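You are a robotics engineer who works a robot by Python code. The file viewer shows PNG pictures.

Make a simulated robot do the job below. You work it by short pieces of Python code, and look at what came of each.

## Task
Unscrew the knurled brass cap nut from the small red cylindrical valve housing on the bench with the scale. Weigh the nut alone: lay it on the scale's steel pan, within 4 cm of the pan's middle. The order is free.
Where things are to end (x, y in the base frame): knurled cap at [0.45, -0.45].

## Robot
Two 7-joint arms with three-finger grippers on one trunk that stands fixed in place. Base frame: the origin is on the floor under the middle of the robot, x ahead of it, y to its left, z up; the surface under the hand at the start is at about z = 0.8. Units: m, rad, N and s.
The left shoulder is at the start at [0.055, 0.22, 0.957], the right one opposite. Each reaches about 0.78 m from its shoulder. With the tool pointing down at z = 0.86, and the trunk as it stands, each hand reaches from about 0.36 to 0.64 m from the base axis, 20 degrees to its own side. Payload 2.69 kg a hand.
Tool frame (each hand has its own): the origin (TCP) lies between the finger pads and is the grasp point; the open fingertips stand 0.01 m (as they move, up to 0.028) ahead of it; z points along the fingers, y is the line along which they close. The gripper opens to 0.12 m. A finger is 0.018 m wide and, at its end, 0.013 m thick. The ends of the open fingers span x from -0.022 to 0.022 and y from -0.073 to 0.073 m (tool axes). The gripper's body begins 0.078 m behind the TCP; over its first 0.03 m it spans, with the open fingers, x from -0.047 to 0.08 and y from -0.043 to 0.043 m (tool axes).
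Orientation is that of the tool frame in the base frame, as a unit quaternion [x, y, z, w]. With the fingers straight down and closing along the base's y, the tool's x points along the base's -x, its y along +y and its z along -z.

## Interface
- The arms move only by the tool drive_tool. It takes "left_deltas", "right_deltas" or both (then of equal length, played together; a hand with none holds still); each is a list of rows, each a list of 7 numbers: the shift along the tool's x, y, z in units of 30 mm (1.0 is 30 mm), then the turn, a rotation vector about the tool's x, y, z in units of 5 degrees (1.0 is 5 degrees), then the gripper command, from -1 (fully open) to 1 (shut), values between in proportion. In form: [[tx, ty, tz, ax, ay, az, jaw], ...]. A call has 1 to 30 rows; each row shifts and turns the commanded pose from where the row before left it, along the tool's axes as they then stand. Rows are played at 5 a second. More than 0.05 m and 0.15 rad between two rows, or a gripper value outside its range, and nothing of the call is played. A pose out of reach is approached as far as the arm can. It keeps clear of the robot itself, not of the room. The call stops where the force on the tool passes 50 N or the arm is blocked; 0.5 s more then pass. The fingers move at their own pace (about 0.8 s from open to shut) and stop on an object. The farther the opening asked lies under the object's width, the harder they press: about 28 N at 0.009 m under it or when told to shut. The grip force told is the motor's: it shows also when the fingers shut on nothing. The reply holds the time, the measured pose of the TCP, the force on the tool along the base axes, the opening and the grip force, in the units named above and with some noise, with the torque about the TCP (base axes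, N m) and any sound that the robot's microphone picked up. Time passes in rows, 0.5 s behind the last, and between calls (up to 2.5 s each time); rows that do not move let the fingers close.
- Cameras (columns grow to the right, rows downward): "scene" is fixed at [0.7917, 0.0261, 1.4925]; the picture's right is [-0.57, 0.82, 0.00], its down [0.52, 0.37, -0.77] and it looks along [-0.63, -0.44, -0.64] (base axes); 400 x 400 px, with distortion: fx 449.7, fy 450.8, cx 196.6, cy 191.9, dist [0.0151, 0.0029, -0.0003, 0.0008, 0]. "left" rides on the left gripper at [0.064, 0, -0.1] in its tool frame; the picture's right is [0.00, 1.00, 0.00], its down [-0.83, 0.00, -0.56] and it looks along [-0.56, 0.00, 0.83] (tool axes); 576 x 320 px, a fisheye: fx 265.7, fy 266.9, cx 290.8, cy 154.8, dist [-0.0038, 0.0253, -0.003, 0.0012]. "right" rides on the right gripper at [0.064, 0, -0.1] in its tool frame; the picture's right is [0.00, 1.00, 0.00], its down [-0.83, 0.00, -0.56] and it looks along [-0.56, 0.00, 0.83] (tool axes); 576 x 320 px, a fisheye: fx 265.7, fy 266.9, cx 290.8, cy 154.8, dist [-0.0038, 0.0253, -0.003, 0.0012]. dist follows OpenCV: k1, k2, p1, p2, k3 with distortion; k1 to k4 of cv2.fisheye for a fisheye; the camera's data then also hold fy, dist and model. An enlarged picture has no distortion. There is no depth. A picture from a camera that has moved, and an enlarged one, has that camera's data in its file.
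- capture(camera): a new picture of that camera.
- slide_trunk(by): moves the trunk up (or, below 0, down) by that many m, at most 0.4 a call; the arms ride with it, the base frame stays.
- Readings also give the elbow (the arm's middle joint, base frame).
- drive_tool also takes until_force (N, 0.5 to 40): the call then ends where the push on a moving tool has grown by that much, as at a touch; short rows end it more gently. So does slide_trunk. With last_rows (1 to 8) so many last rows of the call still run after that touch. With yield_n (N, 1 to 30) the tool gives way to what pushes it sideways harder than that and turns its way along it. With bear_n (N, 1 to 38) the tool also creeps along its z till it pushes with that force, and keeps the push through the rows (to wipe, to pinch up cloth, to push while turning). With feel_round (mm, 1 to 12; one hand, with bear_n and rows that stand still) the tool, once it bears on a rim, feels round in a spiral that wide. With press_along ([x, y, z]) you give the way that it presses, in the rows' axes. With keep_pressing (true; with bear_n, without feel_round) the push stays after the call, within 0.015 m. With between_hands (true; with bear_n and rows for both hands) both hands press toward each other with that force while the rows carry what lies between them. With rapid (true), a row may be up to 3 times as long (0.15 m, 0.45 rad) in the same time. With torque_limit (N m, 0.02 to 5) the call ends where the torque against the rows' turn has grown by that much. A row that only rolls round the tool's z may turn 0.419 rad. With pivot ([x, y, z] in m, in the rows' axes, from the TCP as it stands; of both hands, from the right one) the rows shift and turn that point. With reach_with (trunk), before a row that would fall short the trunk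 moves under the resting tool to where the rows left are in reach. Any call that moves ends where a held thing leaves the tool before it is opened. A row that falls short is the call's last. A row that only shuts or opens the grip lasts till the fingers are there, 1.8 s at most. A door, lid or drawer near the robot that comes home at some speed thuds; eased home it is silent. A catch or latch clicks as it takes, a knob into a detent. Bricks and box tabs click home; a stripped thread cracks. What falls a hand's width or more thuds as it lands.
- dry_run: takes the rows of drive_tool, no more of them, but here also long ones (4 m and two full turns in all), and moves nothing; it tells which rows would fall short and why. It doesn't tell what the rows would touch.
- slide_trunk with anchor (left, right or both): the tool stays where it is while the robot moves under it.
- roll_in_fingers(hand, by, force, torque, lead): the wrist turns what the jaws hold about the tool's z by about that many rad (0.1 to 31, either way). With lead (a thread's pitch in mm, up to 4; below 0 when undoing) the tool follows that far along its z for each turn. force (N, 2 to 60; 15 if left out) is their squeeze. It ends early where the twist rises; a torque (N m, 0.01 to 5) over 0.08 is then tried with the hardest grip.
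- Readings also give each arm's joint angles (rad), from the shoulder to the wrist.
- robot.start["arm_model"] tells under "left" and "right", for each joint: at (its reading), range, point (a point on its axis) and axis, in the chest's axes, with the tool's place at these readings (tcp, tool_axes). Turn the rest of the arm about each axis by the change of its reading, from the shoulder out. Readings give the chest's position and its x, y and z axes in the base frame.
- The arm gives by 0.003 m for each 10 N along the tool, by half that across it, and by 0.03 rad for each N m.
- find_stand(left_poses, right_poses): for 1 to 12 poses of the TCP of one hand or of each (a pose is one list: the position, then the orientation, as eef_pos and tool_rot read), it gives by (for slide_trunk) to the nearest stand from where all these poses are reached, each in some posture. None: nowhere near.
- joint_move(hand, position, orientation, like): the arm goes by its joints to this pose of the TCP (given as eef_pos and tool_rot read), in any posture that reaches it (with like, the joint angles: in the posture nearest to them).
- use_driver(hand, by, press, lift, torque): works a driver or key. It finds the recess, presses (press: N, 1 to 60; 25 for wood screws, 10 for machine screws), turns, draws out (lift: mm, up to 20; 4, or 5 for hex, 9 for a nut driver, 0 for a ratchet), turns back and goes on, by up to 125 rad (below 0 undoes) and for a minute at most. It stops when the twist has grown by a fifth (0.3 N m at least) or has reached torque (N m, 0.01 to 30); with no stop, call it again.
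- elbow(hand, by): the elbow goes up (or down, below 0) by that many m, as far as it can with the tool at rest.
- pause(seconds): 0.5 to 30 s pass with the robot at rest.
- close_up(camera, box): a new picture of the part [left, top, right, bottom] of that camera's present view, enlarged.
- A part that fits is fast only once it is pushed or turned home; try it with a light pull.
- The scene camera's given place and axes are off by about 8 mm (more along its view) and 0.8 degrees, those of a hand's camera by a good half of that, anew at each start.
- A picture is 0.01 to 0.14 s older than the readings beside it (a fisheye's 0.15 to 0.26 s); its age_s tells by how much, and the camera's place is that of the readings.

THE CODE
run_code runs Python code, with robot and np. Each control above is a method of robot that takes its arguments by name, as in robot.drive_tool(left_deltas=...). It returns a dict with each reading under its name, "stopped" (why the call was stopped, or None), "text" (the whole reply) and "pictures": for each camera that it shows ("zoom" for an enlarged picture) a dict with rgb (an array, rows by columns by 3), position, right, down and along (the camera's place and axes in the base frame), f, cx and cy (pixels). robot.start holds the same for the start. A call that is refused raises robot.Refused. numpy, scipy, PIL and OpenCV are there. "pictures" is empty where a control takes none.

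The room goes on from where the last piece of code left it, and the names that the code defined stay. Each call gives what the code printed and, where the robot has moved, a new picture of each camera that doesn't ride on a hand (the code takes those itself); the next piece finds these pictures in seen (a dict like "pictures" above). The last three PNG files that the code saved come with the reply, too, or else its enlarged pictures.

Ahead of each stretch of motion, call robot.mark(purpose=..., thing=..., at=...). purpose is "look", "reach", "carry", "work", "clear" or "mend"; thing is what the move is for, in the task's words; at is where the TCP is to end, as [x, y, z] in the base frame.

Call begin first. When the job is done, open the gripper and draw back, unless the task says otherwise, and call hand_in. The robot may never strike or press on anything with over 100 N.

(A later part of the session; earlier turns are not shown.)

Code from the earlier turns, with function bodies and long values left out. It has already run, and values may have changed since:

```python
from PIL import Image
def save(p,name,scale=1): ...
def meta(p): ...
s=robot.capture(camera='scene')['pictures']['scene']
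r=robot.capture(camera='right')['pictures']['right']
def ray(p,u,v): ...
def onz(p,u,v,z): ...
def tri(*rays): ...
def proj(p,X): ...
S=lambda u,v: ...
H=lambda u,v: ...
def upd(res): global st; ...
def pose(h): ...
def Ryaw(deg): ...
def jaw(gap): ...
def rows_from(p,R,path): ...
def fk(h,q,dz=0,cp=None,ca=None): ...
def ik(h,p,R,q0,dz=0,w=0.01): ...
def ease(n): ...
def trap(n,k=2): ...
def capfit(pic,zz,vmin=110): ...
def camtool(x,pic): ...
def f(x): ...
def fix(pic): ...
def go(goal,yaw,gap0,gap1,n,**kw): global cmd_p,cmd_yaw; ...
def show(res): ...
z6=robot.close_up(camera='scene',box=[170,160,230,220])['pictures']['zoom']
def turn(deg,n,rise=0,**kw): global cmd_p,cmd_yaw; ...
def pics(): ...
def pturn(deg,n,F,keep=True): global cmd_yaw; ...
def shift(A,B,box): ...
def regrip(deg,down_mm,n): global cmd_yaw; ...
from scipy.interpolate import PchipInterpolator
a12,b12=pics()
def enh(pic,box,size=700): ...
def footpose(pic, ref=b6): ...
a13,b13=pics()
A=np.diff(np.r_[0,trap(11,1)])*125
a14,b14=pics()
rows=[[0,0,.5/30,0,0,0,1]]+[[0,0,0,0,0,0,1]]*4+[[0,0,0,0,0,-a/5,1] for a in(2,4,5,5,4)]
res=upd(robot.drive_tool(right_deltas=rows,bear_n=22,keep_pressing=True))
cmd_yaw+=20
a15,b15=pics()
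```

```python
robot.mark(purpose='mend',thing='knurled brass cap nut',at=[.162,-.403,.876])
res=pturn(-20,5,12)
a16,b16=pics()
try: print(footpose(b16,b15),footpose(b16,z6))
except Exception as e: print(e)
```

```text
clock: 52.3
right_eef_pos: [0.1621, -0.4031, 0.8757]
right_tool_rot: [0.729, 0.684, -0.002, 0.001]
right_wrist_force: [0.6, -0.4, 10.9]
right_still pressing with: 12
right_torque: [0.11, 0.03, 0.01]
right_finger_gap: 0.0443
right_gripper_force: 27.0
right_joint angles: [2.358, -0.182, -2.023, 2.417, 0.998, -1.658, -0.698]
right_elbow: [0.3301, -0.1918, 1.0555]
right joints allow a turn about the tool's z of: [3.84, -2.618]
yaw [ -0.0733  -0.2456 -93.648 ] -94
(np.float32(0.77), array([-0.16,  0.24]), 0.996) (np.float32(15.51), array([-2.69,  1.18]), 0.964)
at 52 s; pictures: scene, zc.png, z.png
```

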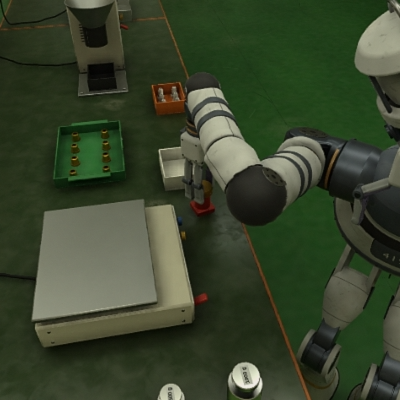

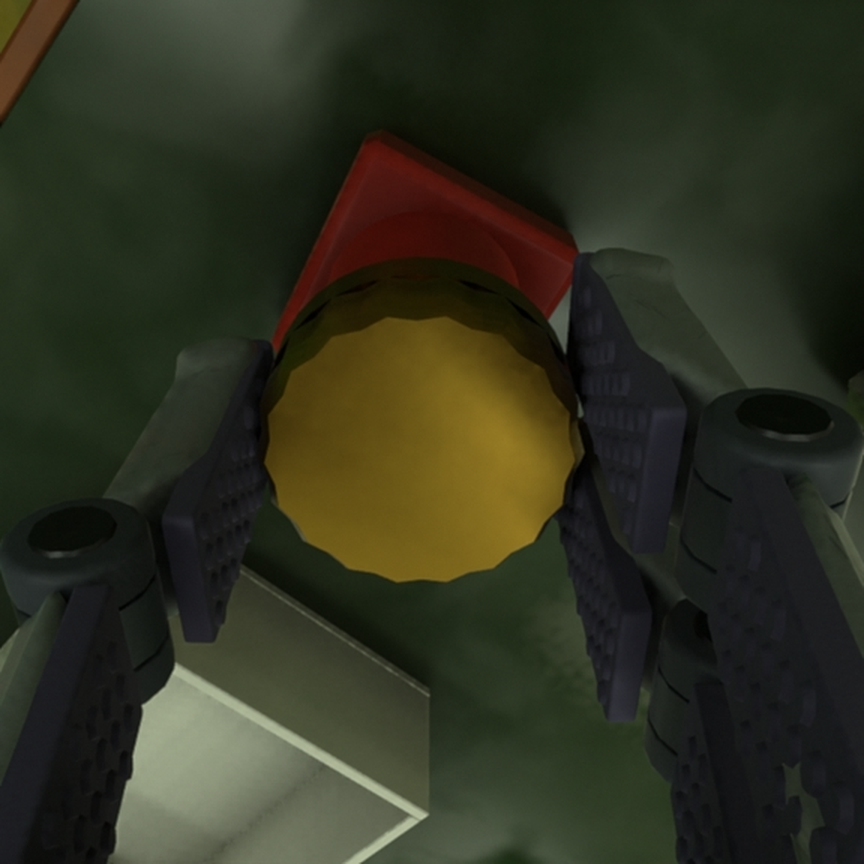

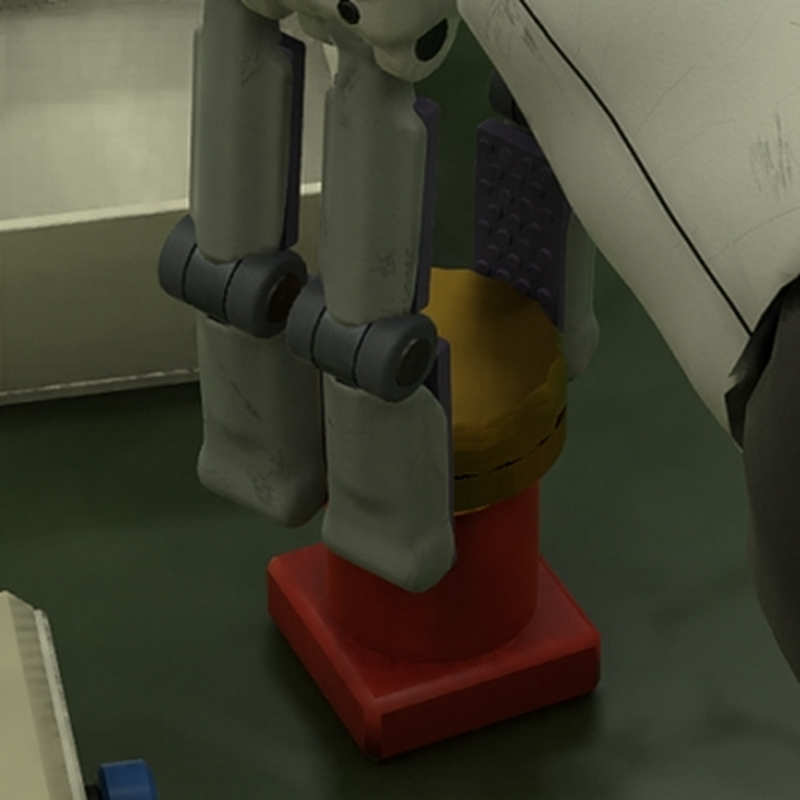

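```python
robot.mark(purpose='mend',thing='knurled brass cap nut',at=[.162,-.403,.875])
res=pturn(-100,9,9)
b17=robot.close_up(camera='scene',box=[170,160,230,220])['pictures']['zoom']; print(footpose(b17,b16))
robot.mark(purpose='mend',thing='red valve housing',at=[.162,-.403,.875])
res=upd(robot.drive_tool(right_deltas=[[0,0,-3.5/30,0,0,0,1]]+[[0,0,0,0,0,a/5,1] for a in(4,8,4)])); cmd_yaw-=16; show(res)
a18,b18=pics(); print(footpose(b18,z6))
```

```text
clock: 54.6
right_eef_pos: [0.1636, -0.4017, 0.8741]
right_tool_rot: [0.993, -0.121, -0.001, 0.0]
right_wrist_force: [1.0, -0.8, 7.9]
right_still pressing with: 9
right_torque: [0.09, 0.0, 0.02]
right_finger_gap: 0.0443
right_gripper_force: 26.5
right_joint angles: [2.105, -0.031, -2.185, 2.416, 1.054, -1.925, 0.89]
right_elbow: [0.3468, -0.2348, 0.987]
right joints allow a turn about the tool's z of: [2.094, -4.363]
yaw [  0.0139  -0.1137 166.1052] -194
(np.float32(-10.45), array([-10.72,  -4.86]), 0.274)
clock: 55.8
right_eef_pos: [0.1629, -0.4021, 0.8751]
right_tool_rot: [0.966, -0.259, -0.001, -0.003]
right_wrist_force: [-0.7, 0.4, -1.0]
right_torque: [0.0, 0.01, -0.01]
right_finger_gap: 0.0443
right_gripper_force: 27.1
right_joint angles: [2.197, -0.08, -2.142, 2.409, 1.028, -1.841, 1.222]
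right_elbow: [0.344, -0.2242, 1.0102]
right joints allow a turn about the tool's z of: [1.745, -4.712]
(np.float32(-35.97), array([-1.47,  1.11]), 0.636)
at 56 s; pictures: scene, zc.png, z.png
```

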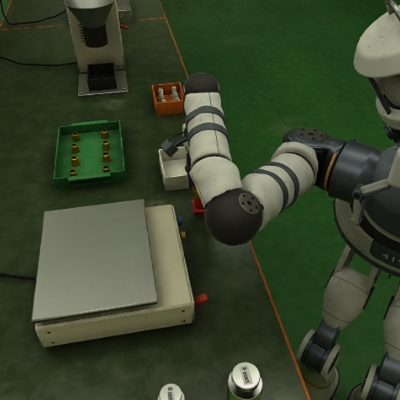

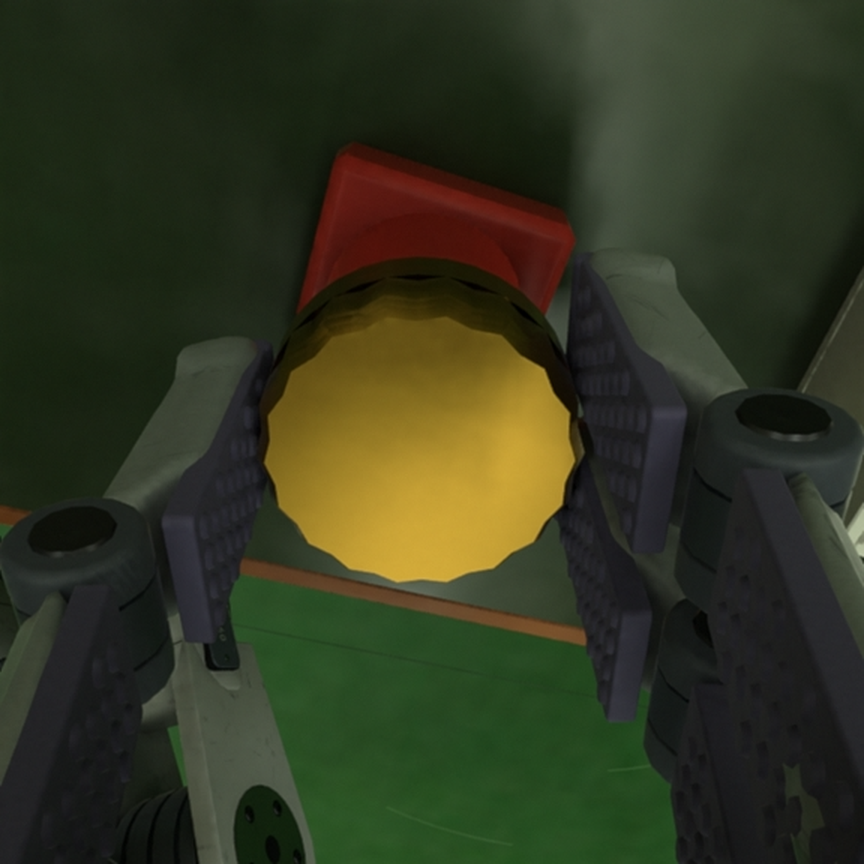

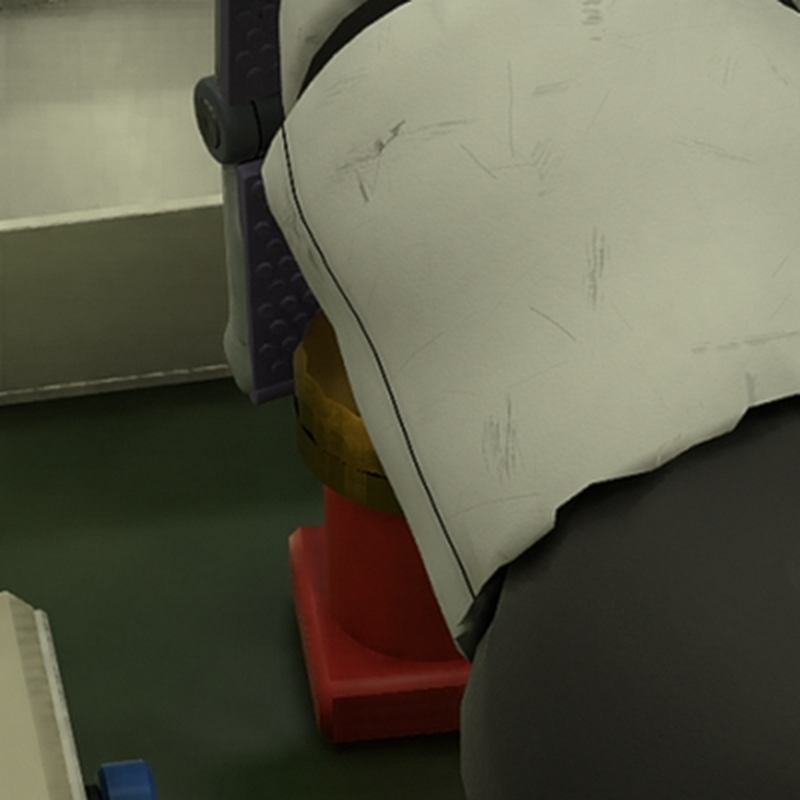

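```python
robot.mark(purpose='mend',thing='knurled brass cap nut',at=[.163,-.402,.879])
jo=jaw(.053)
res=upd(robot.drive_tool(right_deltas=[[0,0,.5/30,0,0,0,1],[0,0,0,0,0,0,jo],[0,0,-4.5/30,0,0,0,jo],[0,0,0,0,0,0,jo],[0,0,0,0,0,0,1]])); show(res)
robot.mark(purpose='work',thing='knurled brass cap nut',at=[.163,-.402,.880])
A=np.diff(np.r_[0,trap(14,1)])*140
res=upd(robot.drive_tool(right_deltas=[[0,0,0,0,0,0,1]]*3+[[0,0,0,0,0,-float(a)/5,1] for a in A],bear_n=9,keep_pressing=True)); cmd_yaw+=140; show(res)
a19,b19=pics(); print(footpose(b19,z6),cmd_yaw)
```

```text
clock: 58.3
right_eef_pos: [0.1633, -0.4028, 0.8793]
right_tool_rot: [0.966, -0.258, -0.001, -0.003]
right_wrist_force: [-1.2, 0.0, 0.0]
right_mean force: [0.1, -0.06, -0.07]
right_torque: [0.02, 0.01, -0.02]
right_finger_gap: 0.0443
right_gripper_force: 27.9
right_joint angles: [2.241, -0.112, -2.107, 2.409, 1.019, -1.787, 1.257]
right_elbow: [0.336, -0.2133, 1.0283]
right joints allow a turn about the tool's z of: [1.745, -4.712]
clock: 62.1
right_eef_pos: [0.1626, -0.4026, 0.8794]
right_tool_rot: [0.575, 0.818, -0.001, 0.0]
right_wrist_force: [0.7, -0.1, 8.7]
right_still pressing with: 9
right_torque: [0.03, 0.03, 0.0]
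right_finger_gap: 0.0443
right_gripper_force: 27.7
right_joint angles: [2.864, -0.318, -1.653, 2.409, 0.784, -1.239, -0.763]
right_elbow: [0.2499, -0.1569, 1.1663]
right joints allow a turn about the tool's z of: [4.189, -2.269]
(np.float32(-2.6), array([0.79, 0.16]), 0.997) -70
at 62 s; pictures: scene, zc.png, z.png
```

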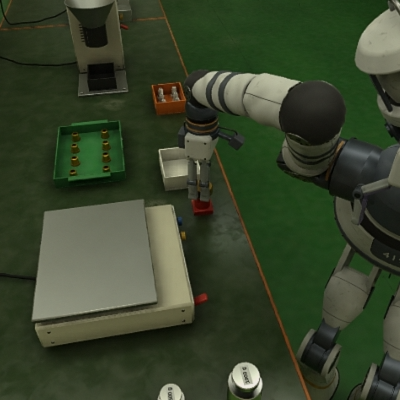

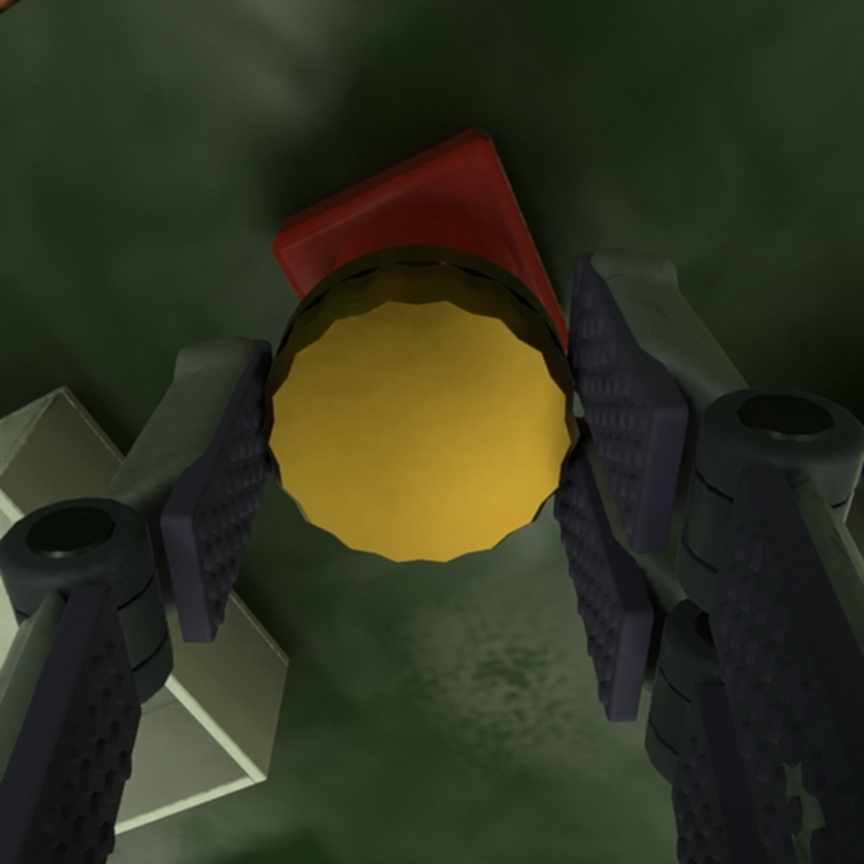

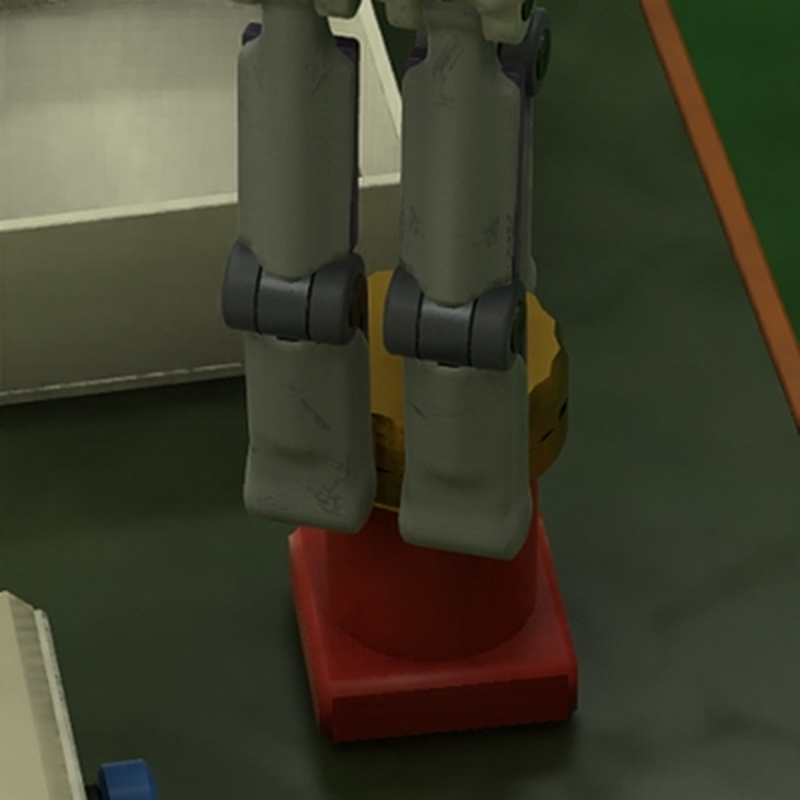

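```python
robot.mark(purpose='carry',thing='knurled brass cap nut',at=[.1627,-.4026,.912])
res=upd(robot.drive_tool(right_deltas=[[0,0,-d/30,0,0,-a/5,1] for d,a in zip((3,5,7,8,8,5),(4,5,5,4,2,0))])); cmd_yaw+=20; show(res)
a20,b20=pics(); print(footpose(b20,z6),cmd_yaw)
```

```text
clock: 63.8
right_eef_pos: [0.1627, -0.4028, 0.9109]
right_tool_rot: [0.424, 0.906, -0.001, -0.003]
right_wrist_force: [-0.3, -0.3, -0.8]
right_torque: [-0.04, 0.0, 0.0]
right_finger_gap: 0.0443
right_gripper_force: 27.6
right_joint angles: [2.752, -0.319, -1.833, 2.33, 0.764, -1.436, -1.171]
right_elbow: [0.2676, -0.1559, 1.1497]
right joints allow a turn about the tool's z of: [4.538, -0.698]
(np.float32(-2.64), array([ 1.15, -0.11]), 0.998) -50
at 64 s; pictures: scene, zc.png, z.png
```

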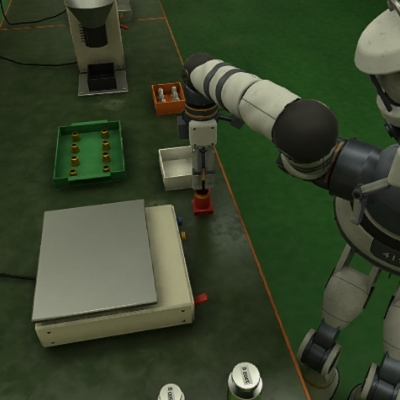

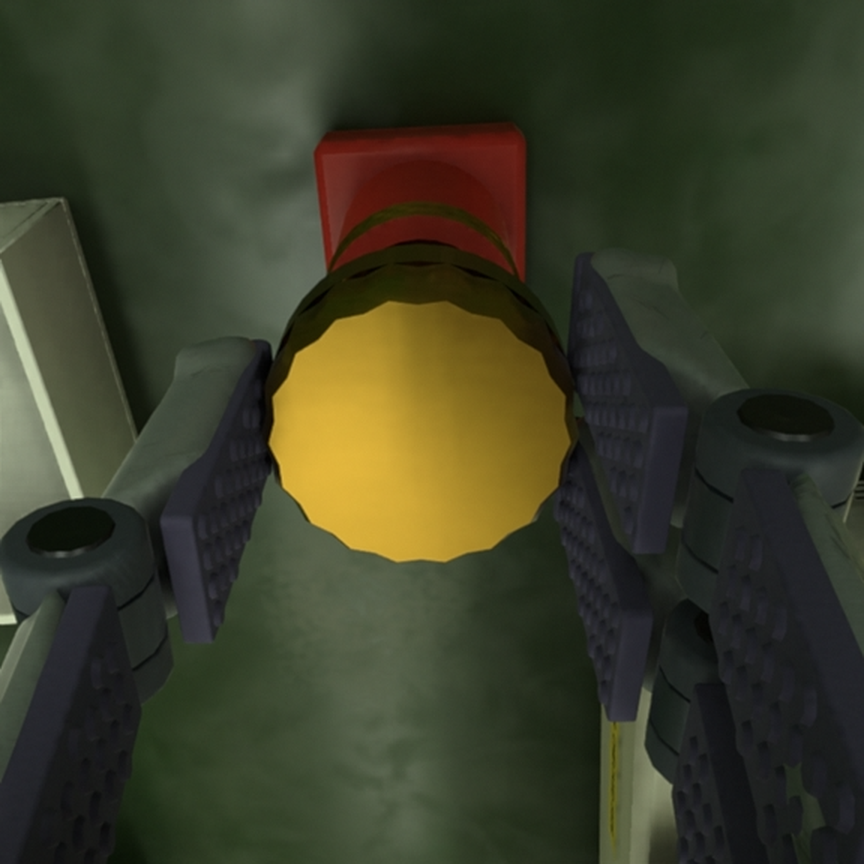

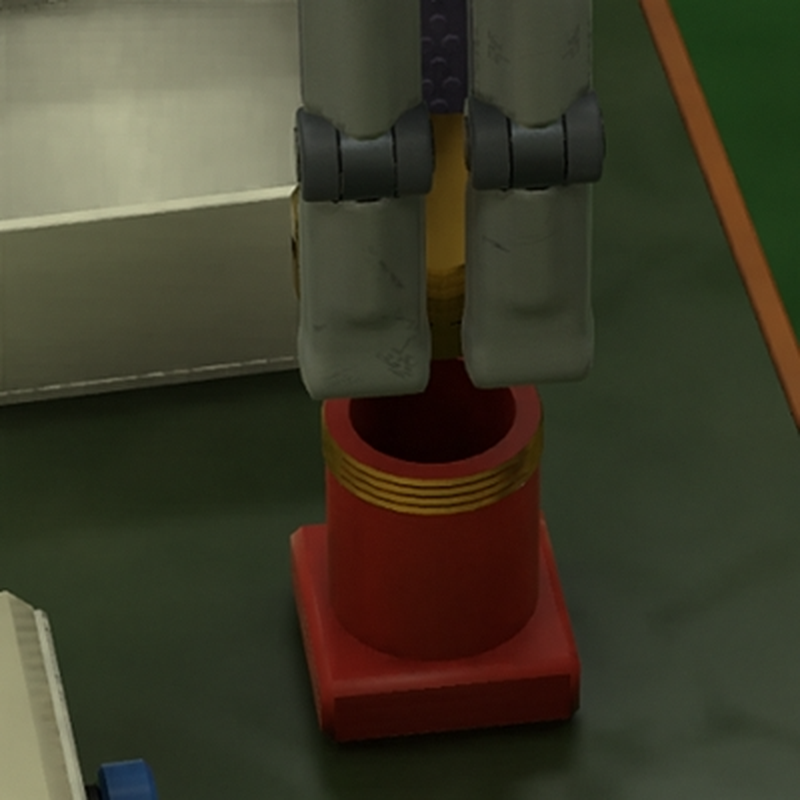

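```python
cmd_p=np.array([.1627,-.4028,.911])
W=np.array([cmd_p,[.167,-.4035,.932],[.185,-.406,.954],[.23,-.413,.969],[.31,-.426,.972],[.40,-.440,.963],[.437,-.4455,.949],[.447,-.447,.932]])
sarc=np.r_[0,np.cumsum(np.linalg.norm(np.diff(W,axis=0),axis=1))]; cur=PchipInterpolator(sarc/sarc[-1],W)
path=[(cur(t),Ryaw(cmd_yaw),1) for t in ease(22)]
rows=rows_from(cmd_p,Ryaw(cmd_yaw),path)
d=robot.dry_run(right_deltas=rows+[[0,0,1.2,0,0,0,1]])['text']; print(d)
if d.startswith('every'):
    robot.mark(purpose='carry',thing='knurled brass cap nut',at=[.447,-.447,.932])
    res=upd(robot.drive_tool(right_deltas=rows)); cmd_p=W[-1]; show(res)
    r3=robot.capture(camera='right')['pictures']['right']; save(r3,'r.png',2)
    z9=robot.close_up(camera='scene',box=[20,140,230,350])['pictures']['zoom']; save(z9,'z.png',2.5)
```

```text
every row is in reach
clock: 68.6
right_eef_pos: [0.4471, -0.446, 0.9326]
right_tool_rot: [0.424, 0.906, 0.0, -0.002]
right_wrist_force: [0.4, -0.5, 0.2]
right_torque: [-0.01, 0.03, -0.02]
right_finger_gap: 0.0443
right_gripper_force: 28.0
right_joint angles: [2.545, -0.101, -1.518, 1.213, 1.11, -1.742, -0.262]
right_elbow: [0.3157, -0.2203, 1.0954]
right joints allow a turn about the tool's z of: [3.316, -2.967]
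at 69 s; pictures: scene, r.png, z.png
```

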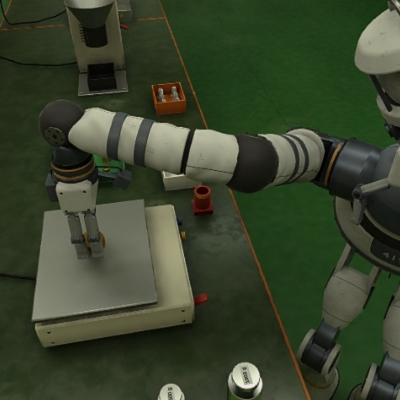

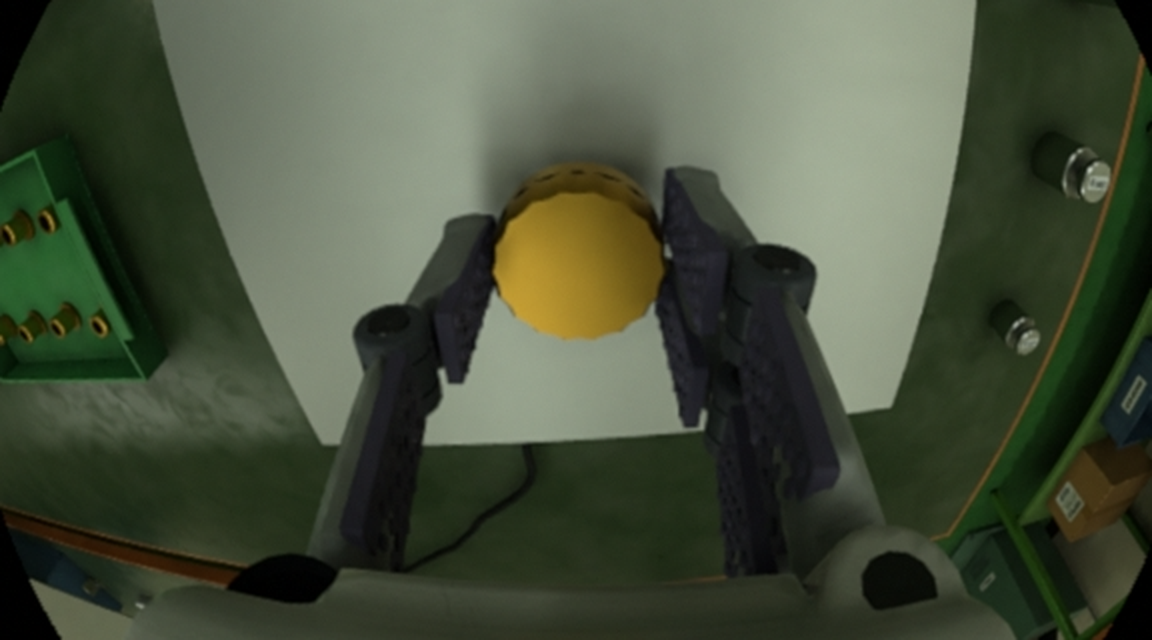

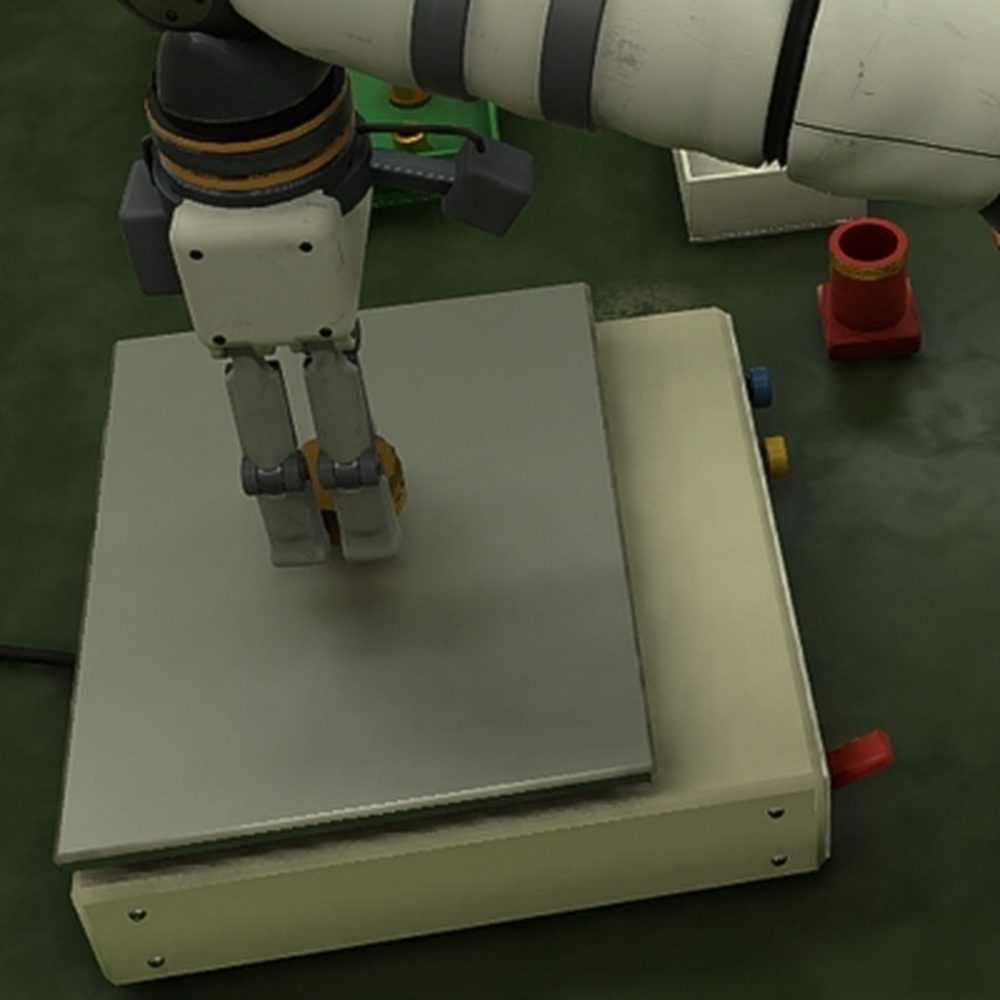

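```python
for a,b in(((322,444),(345,290)),((892,407),(590,467))): print(tri(ray(r3,*H(*a)),ray(r,*H(*b))))
robot.mark(purpose='carry',thing='knurled brass cap nut',at=[.447,-.447,.908])
res=upd(robot.drive_tool(right_deltas=[[0,0,d/30,0,0,0,1] for d in [4,5,4,3]+[2]*11],until_force=2.5)); show(res)
z10=robot.close_up(camera='scene',box=[55,210,135,290])['pictures']['zoom']; save(z10,'z.png',2)
zl=robot.close_up(camera='left',box=[20,40,150,150])['pictures']['zoom']; save(zl,'zl.png',1.5)
```

```text
(array([ 0.424 , -0.5959,  0.8901]), [0.0018, 0.0018])
(array([ 0.5951, -0.4221,  0.894 ]), [0.0003, 0.0003])
clock: 70.6
right_eef_pos: [0.4462, -0.4464, 0.916]
right_tool_rot: [0.424, 0.906, -0.001, -0.002]
right_wrist_force: [0.2, -0.2, 1.8]
right_torque: [-0.04, -0.01, 0.01]
right_finger_gap: 0.0443
right_gripper_force: 28.1
right_joint angles: [2.524, -0.113, -1.496, 1.255, 1.119, -1.698, -0.278]
right_elbow: [0.3165, -0.2145, 1.0864]
right joints allow a turn about the tool's z of: [3.316, -2.967]
stopped in row 8 (right hand): the force on the tool changed by as much as was asked; the commanded pose now lies on the row's line, as far along as the tool got
at 71 s; pictures: scene, z.png, zl.png
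```

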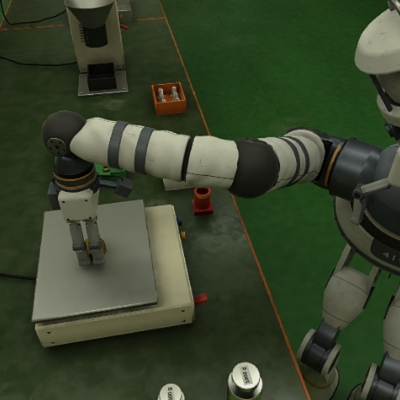

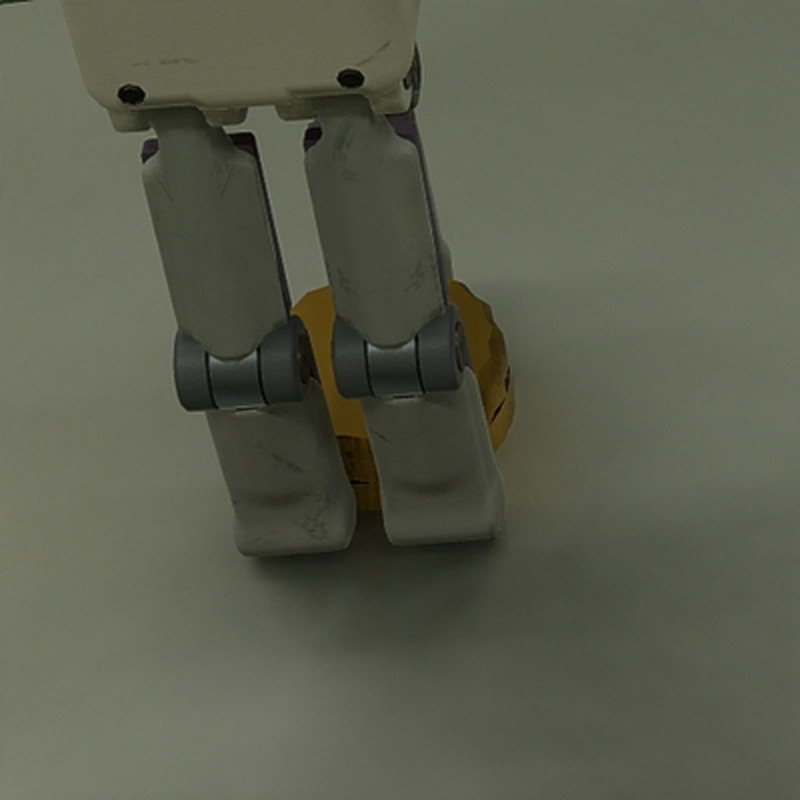

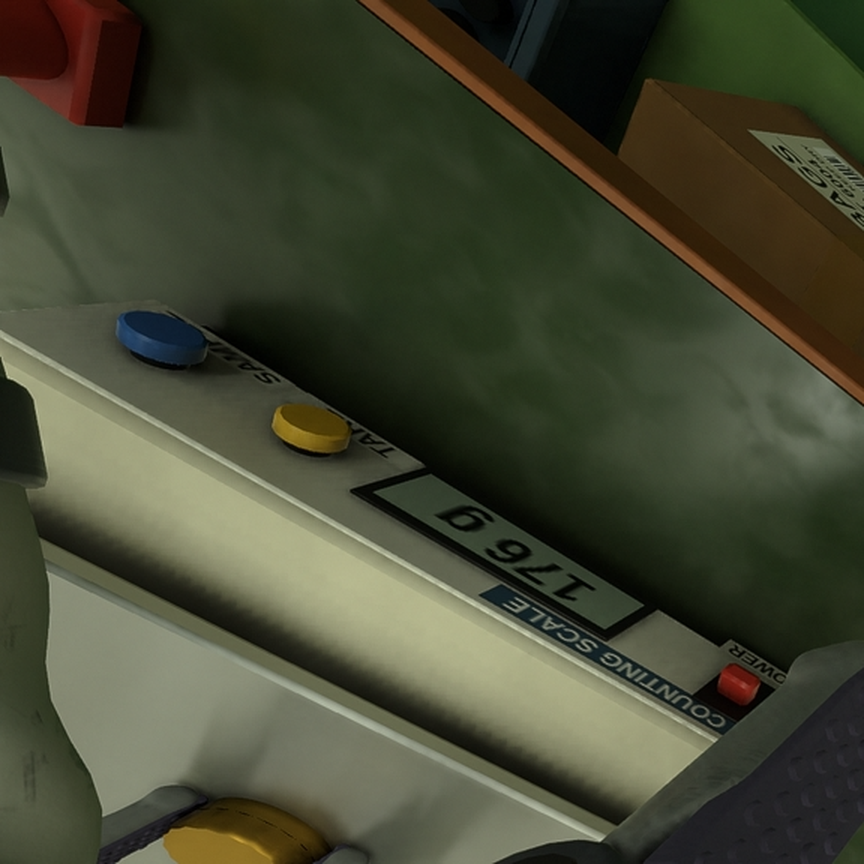

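```python
robot.mark(purpose='clear',thing='knurled brass cap nut',at=[.447,-.447,1.036])
D=np.diff(np.r_[0,ease(9)])*120
rows=[[0,0,0,0,0,0,jaw(.07)]]+[[0,0,-float(d)/30,0,0,0,-1] for d in D]
d=robot.dry_run(right_deltas=rows)['text']; print(d)
if d.startswith('every'):
    res=upd(robot.drive_tool(right_deltas=rows)); show(res)
    r4=robot.capture(camera='right')['pictures']['right']; save(r4,'r.png',2)
    zl=robot.close_up(camera='left',box=[20,40,150,150])['pictures']['zoom']; Image.fromarray(np.asarray(zl['rgb']).astype(np.uint8)).rotate(180).resize((864,864)).save('zl.png')
    sE=robot.capture(camera='scene')['pictures']['scene']
    Image.fromarray(np.hstack([s['rgb'],sE['rgb']]).astype(np.uint8)).resize((1600,800),Image.LANCZOS).save('s.png')
    z11=robot.close_up(camera='scene',box=[55,210,135,290])['pictures']['zoom']
    pan=np.mean([onz(s,*S(*a),.89) for a in[(359,499),(111,528),(80,800),(392,756)]],0)
    print('pan middle (scene)',pan,'cap (scene)',capfit(z11,.907,90),'cap (hand)',capfit(fix(r4),.905))
```

```text
every row is in reach
clock: 73.4
right_eef_pos: [0.4461, -0.4476, 1.0357]
right_tool_rot: [0.424, 0.906, -0.001, -0.002]
right_wrist_force: [0.2, -0.8, -0.4]
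right_torque: [-0.01, -0.01, 0.02]
right_finger_gap: 0.12
right_gripper_force: 0.0
right_joint angles: [2.704, 0.066, -1.559, 0.766, 1.051, -1.984, -0.065]
right_elbow: [0.2834, -0.2676, 1.1341]
right joints allow a turn about the tool's z of: [2.967, -3.142]
pan middle (scene) [ 0.4398 -0.4431  0.89  ] cap (scene) (array([ 0.4414, -0.4445]), np.float64(0.04087305075490951), np.float64(0.00041751377697626517)) cap (hand) (array([ 0.4461, -0.4434]), np.float64(0.039396367566334405), np.float64(0.00037144865869655924))
at 73 s; pictures: scene, r.png, zl.png, s.png
```

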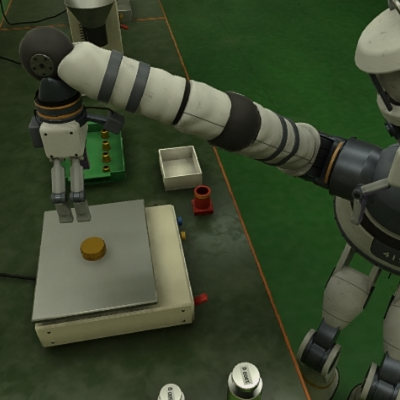

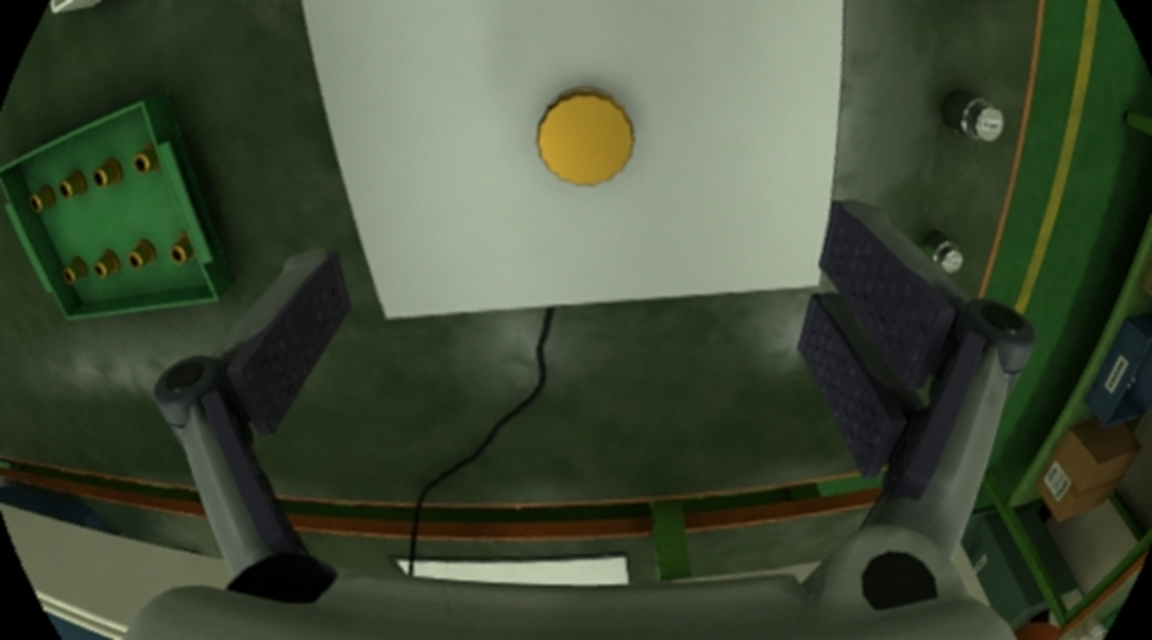

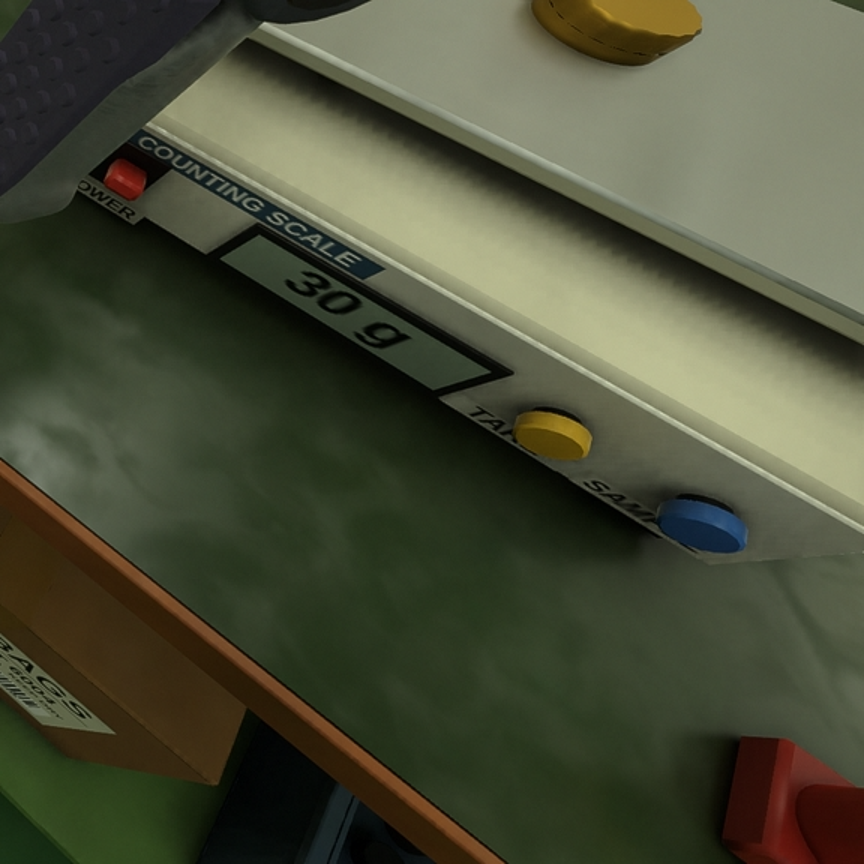

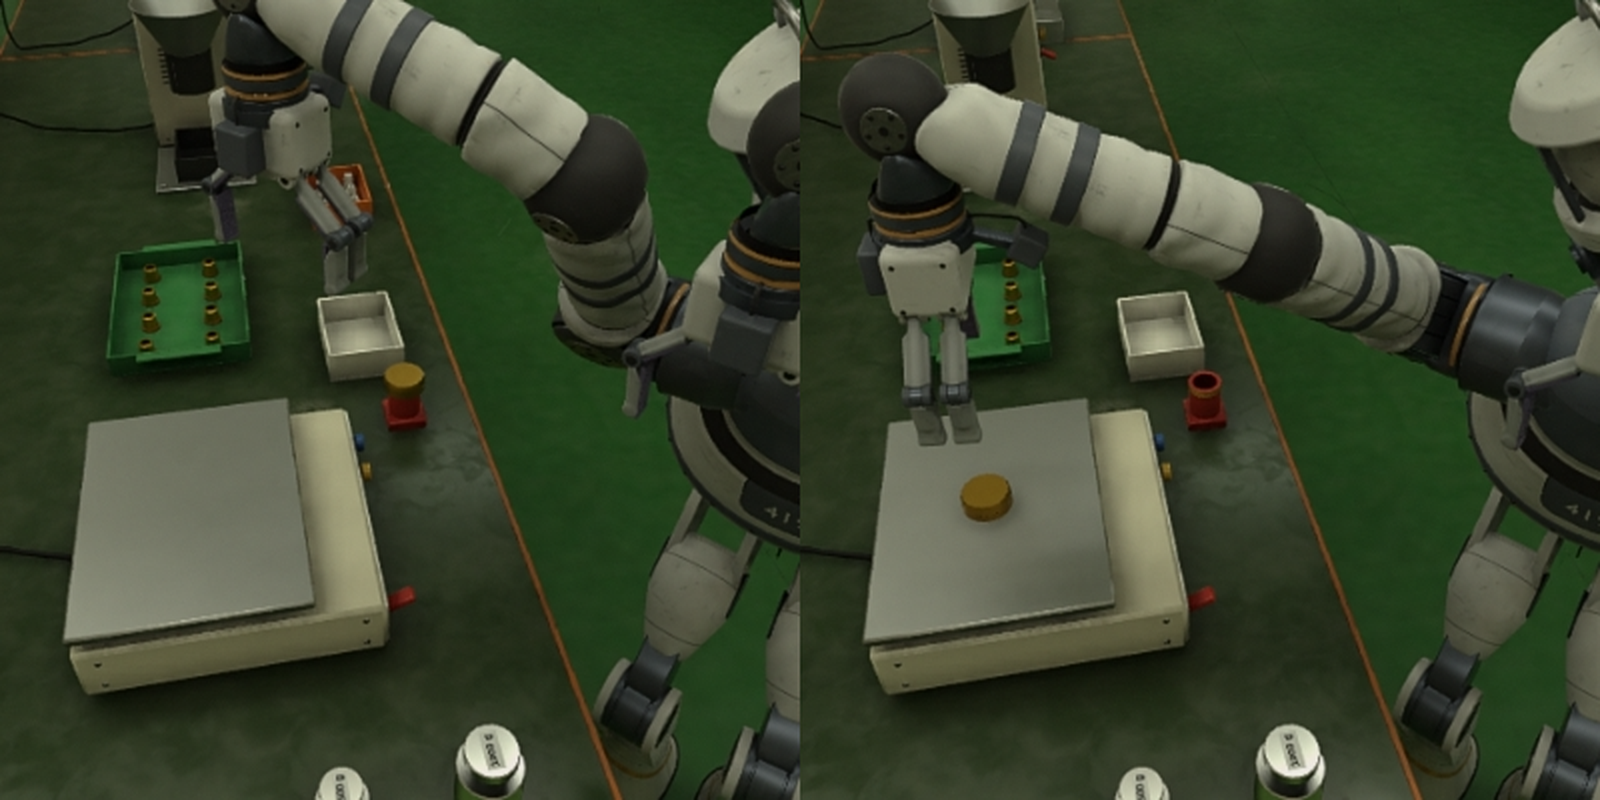

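Request:
hand_in()

```text
Handed in.
```

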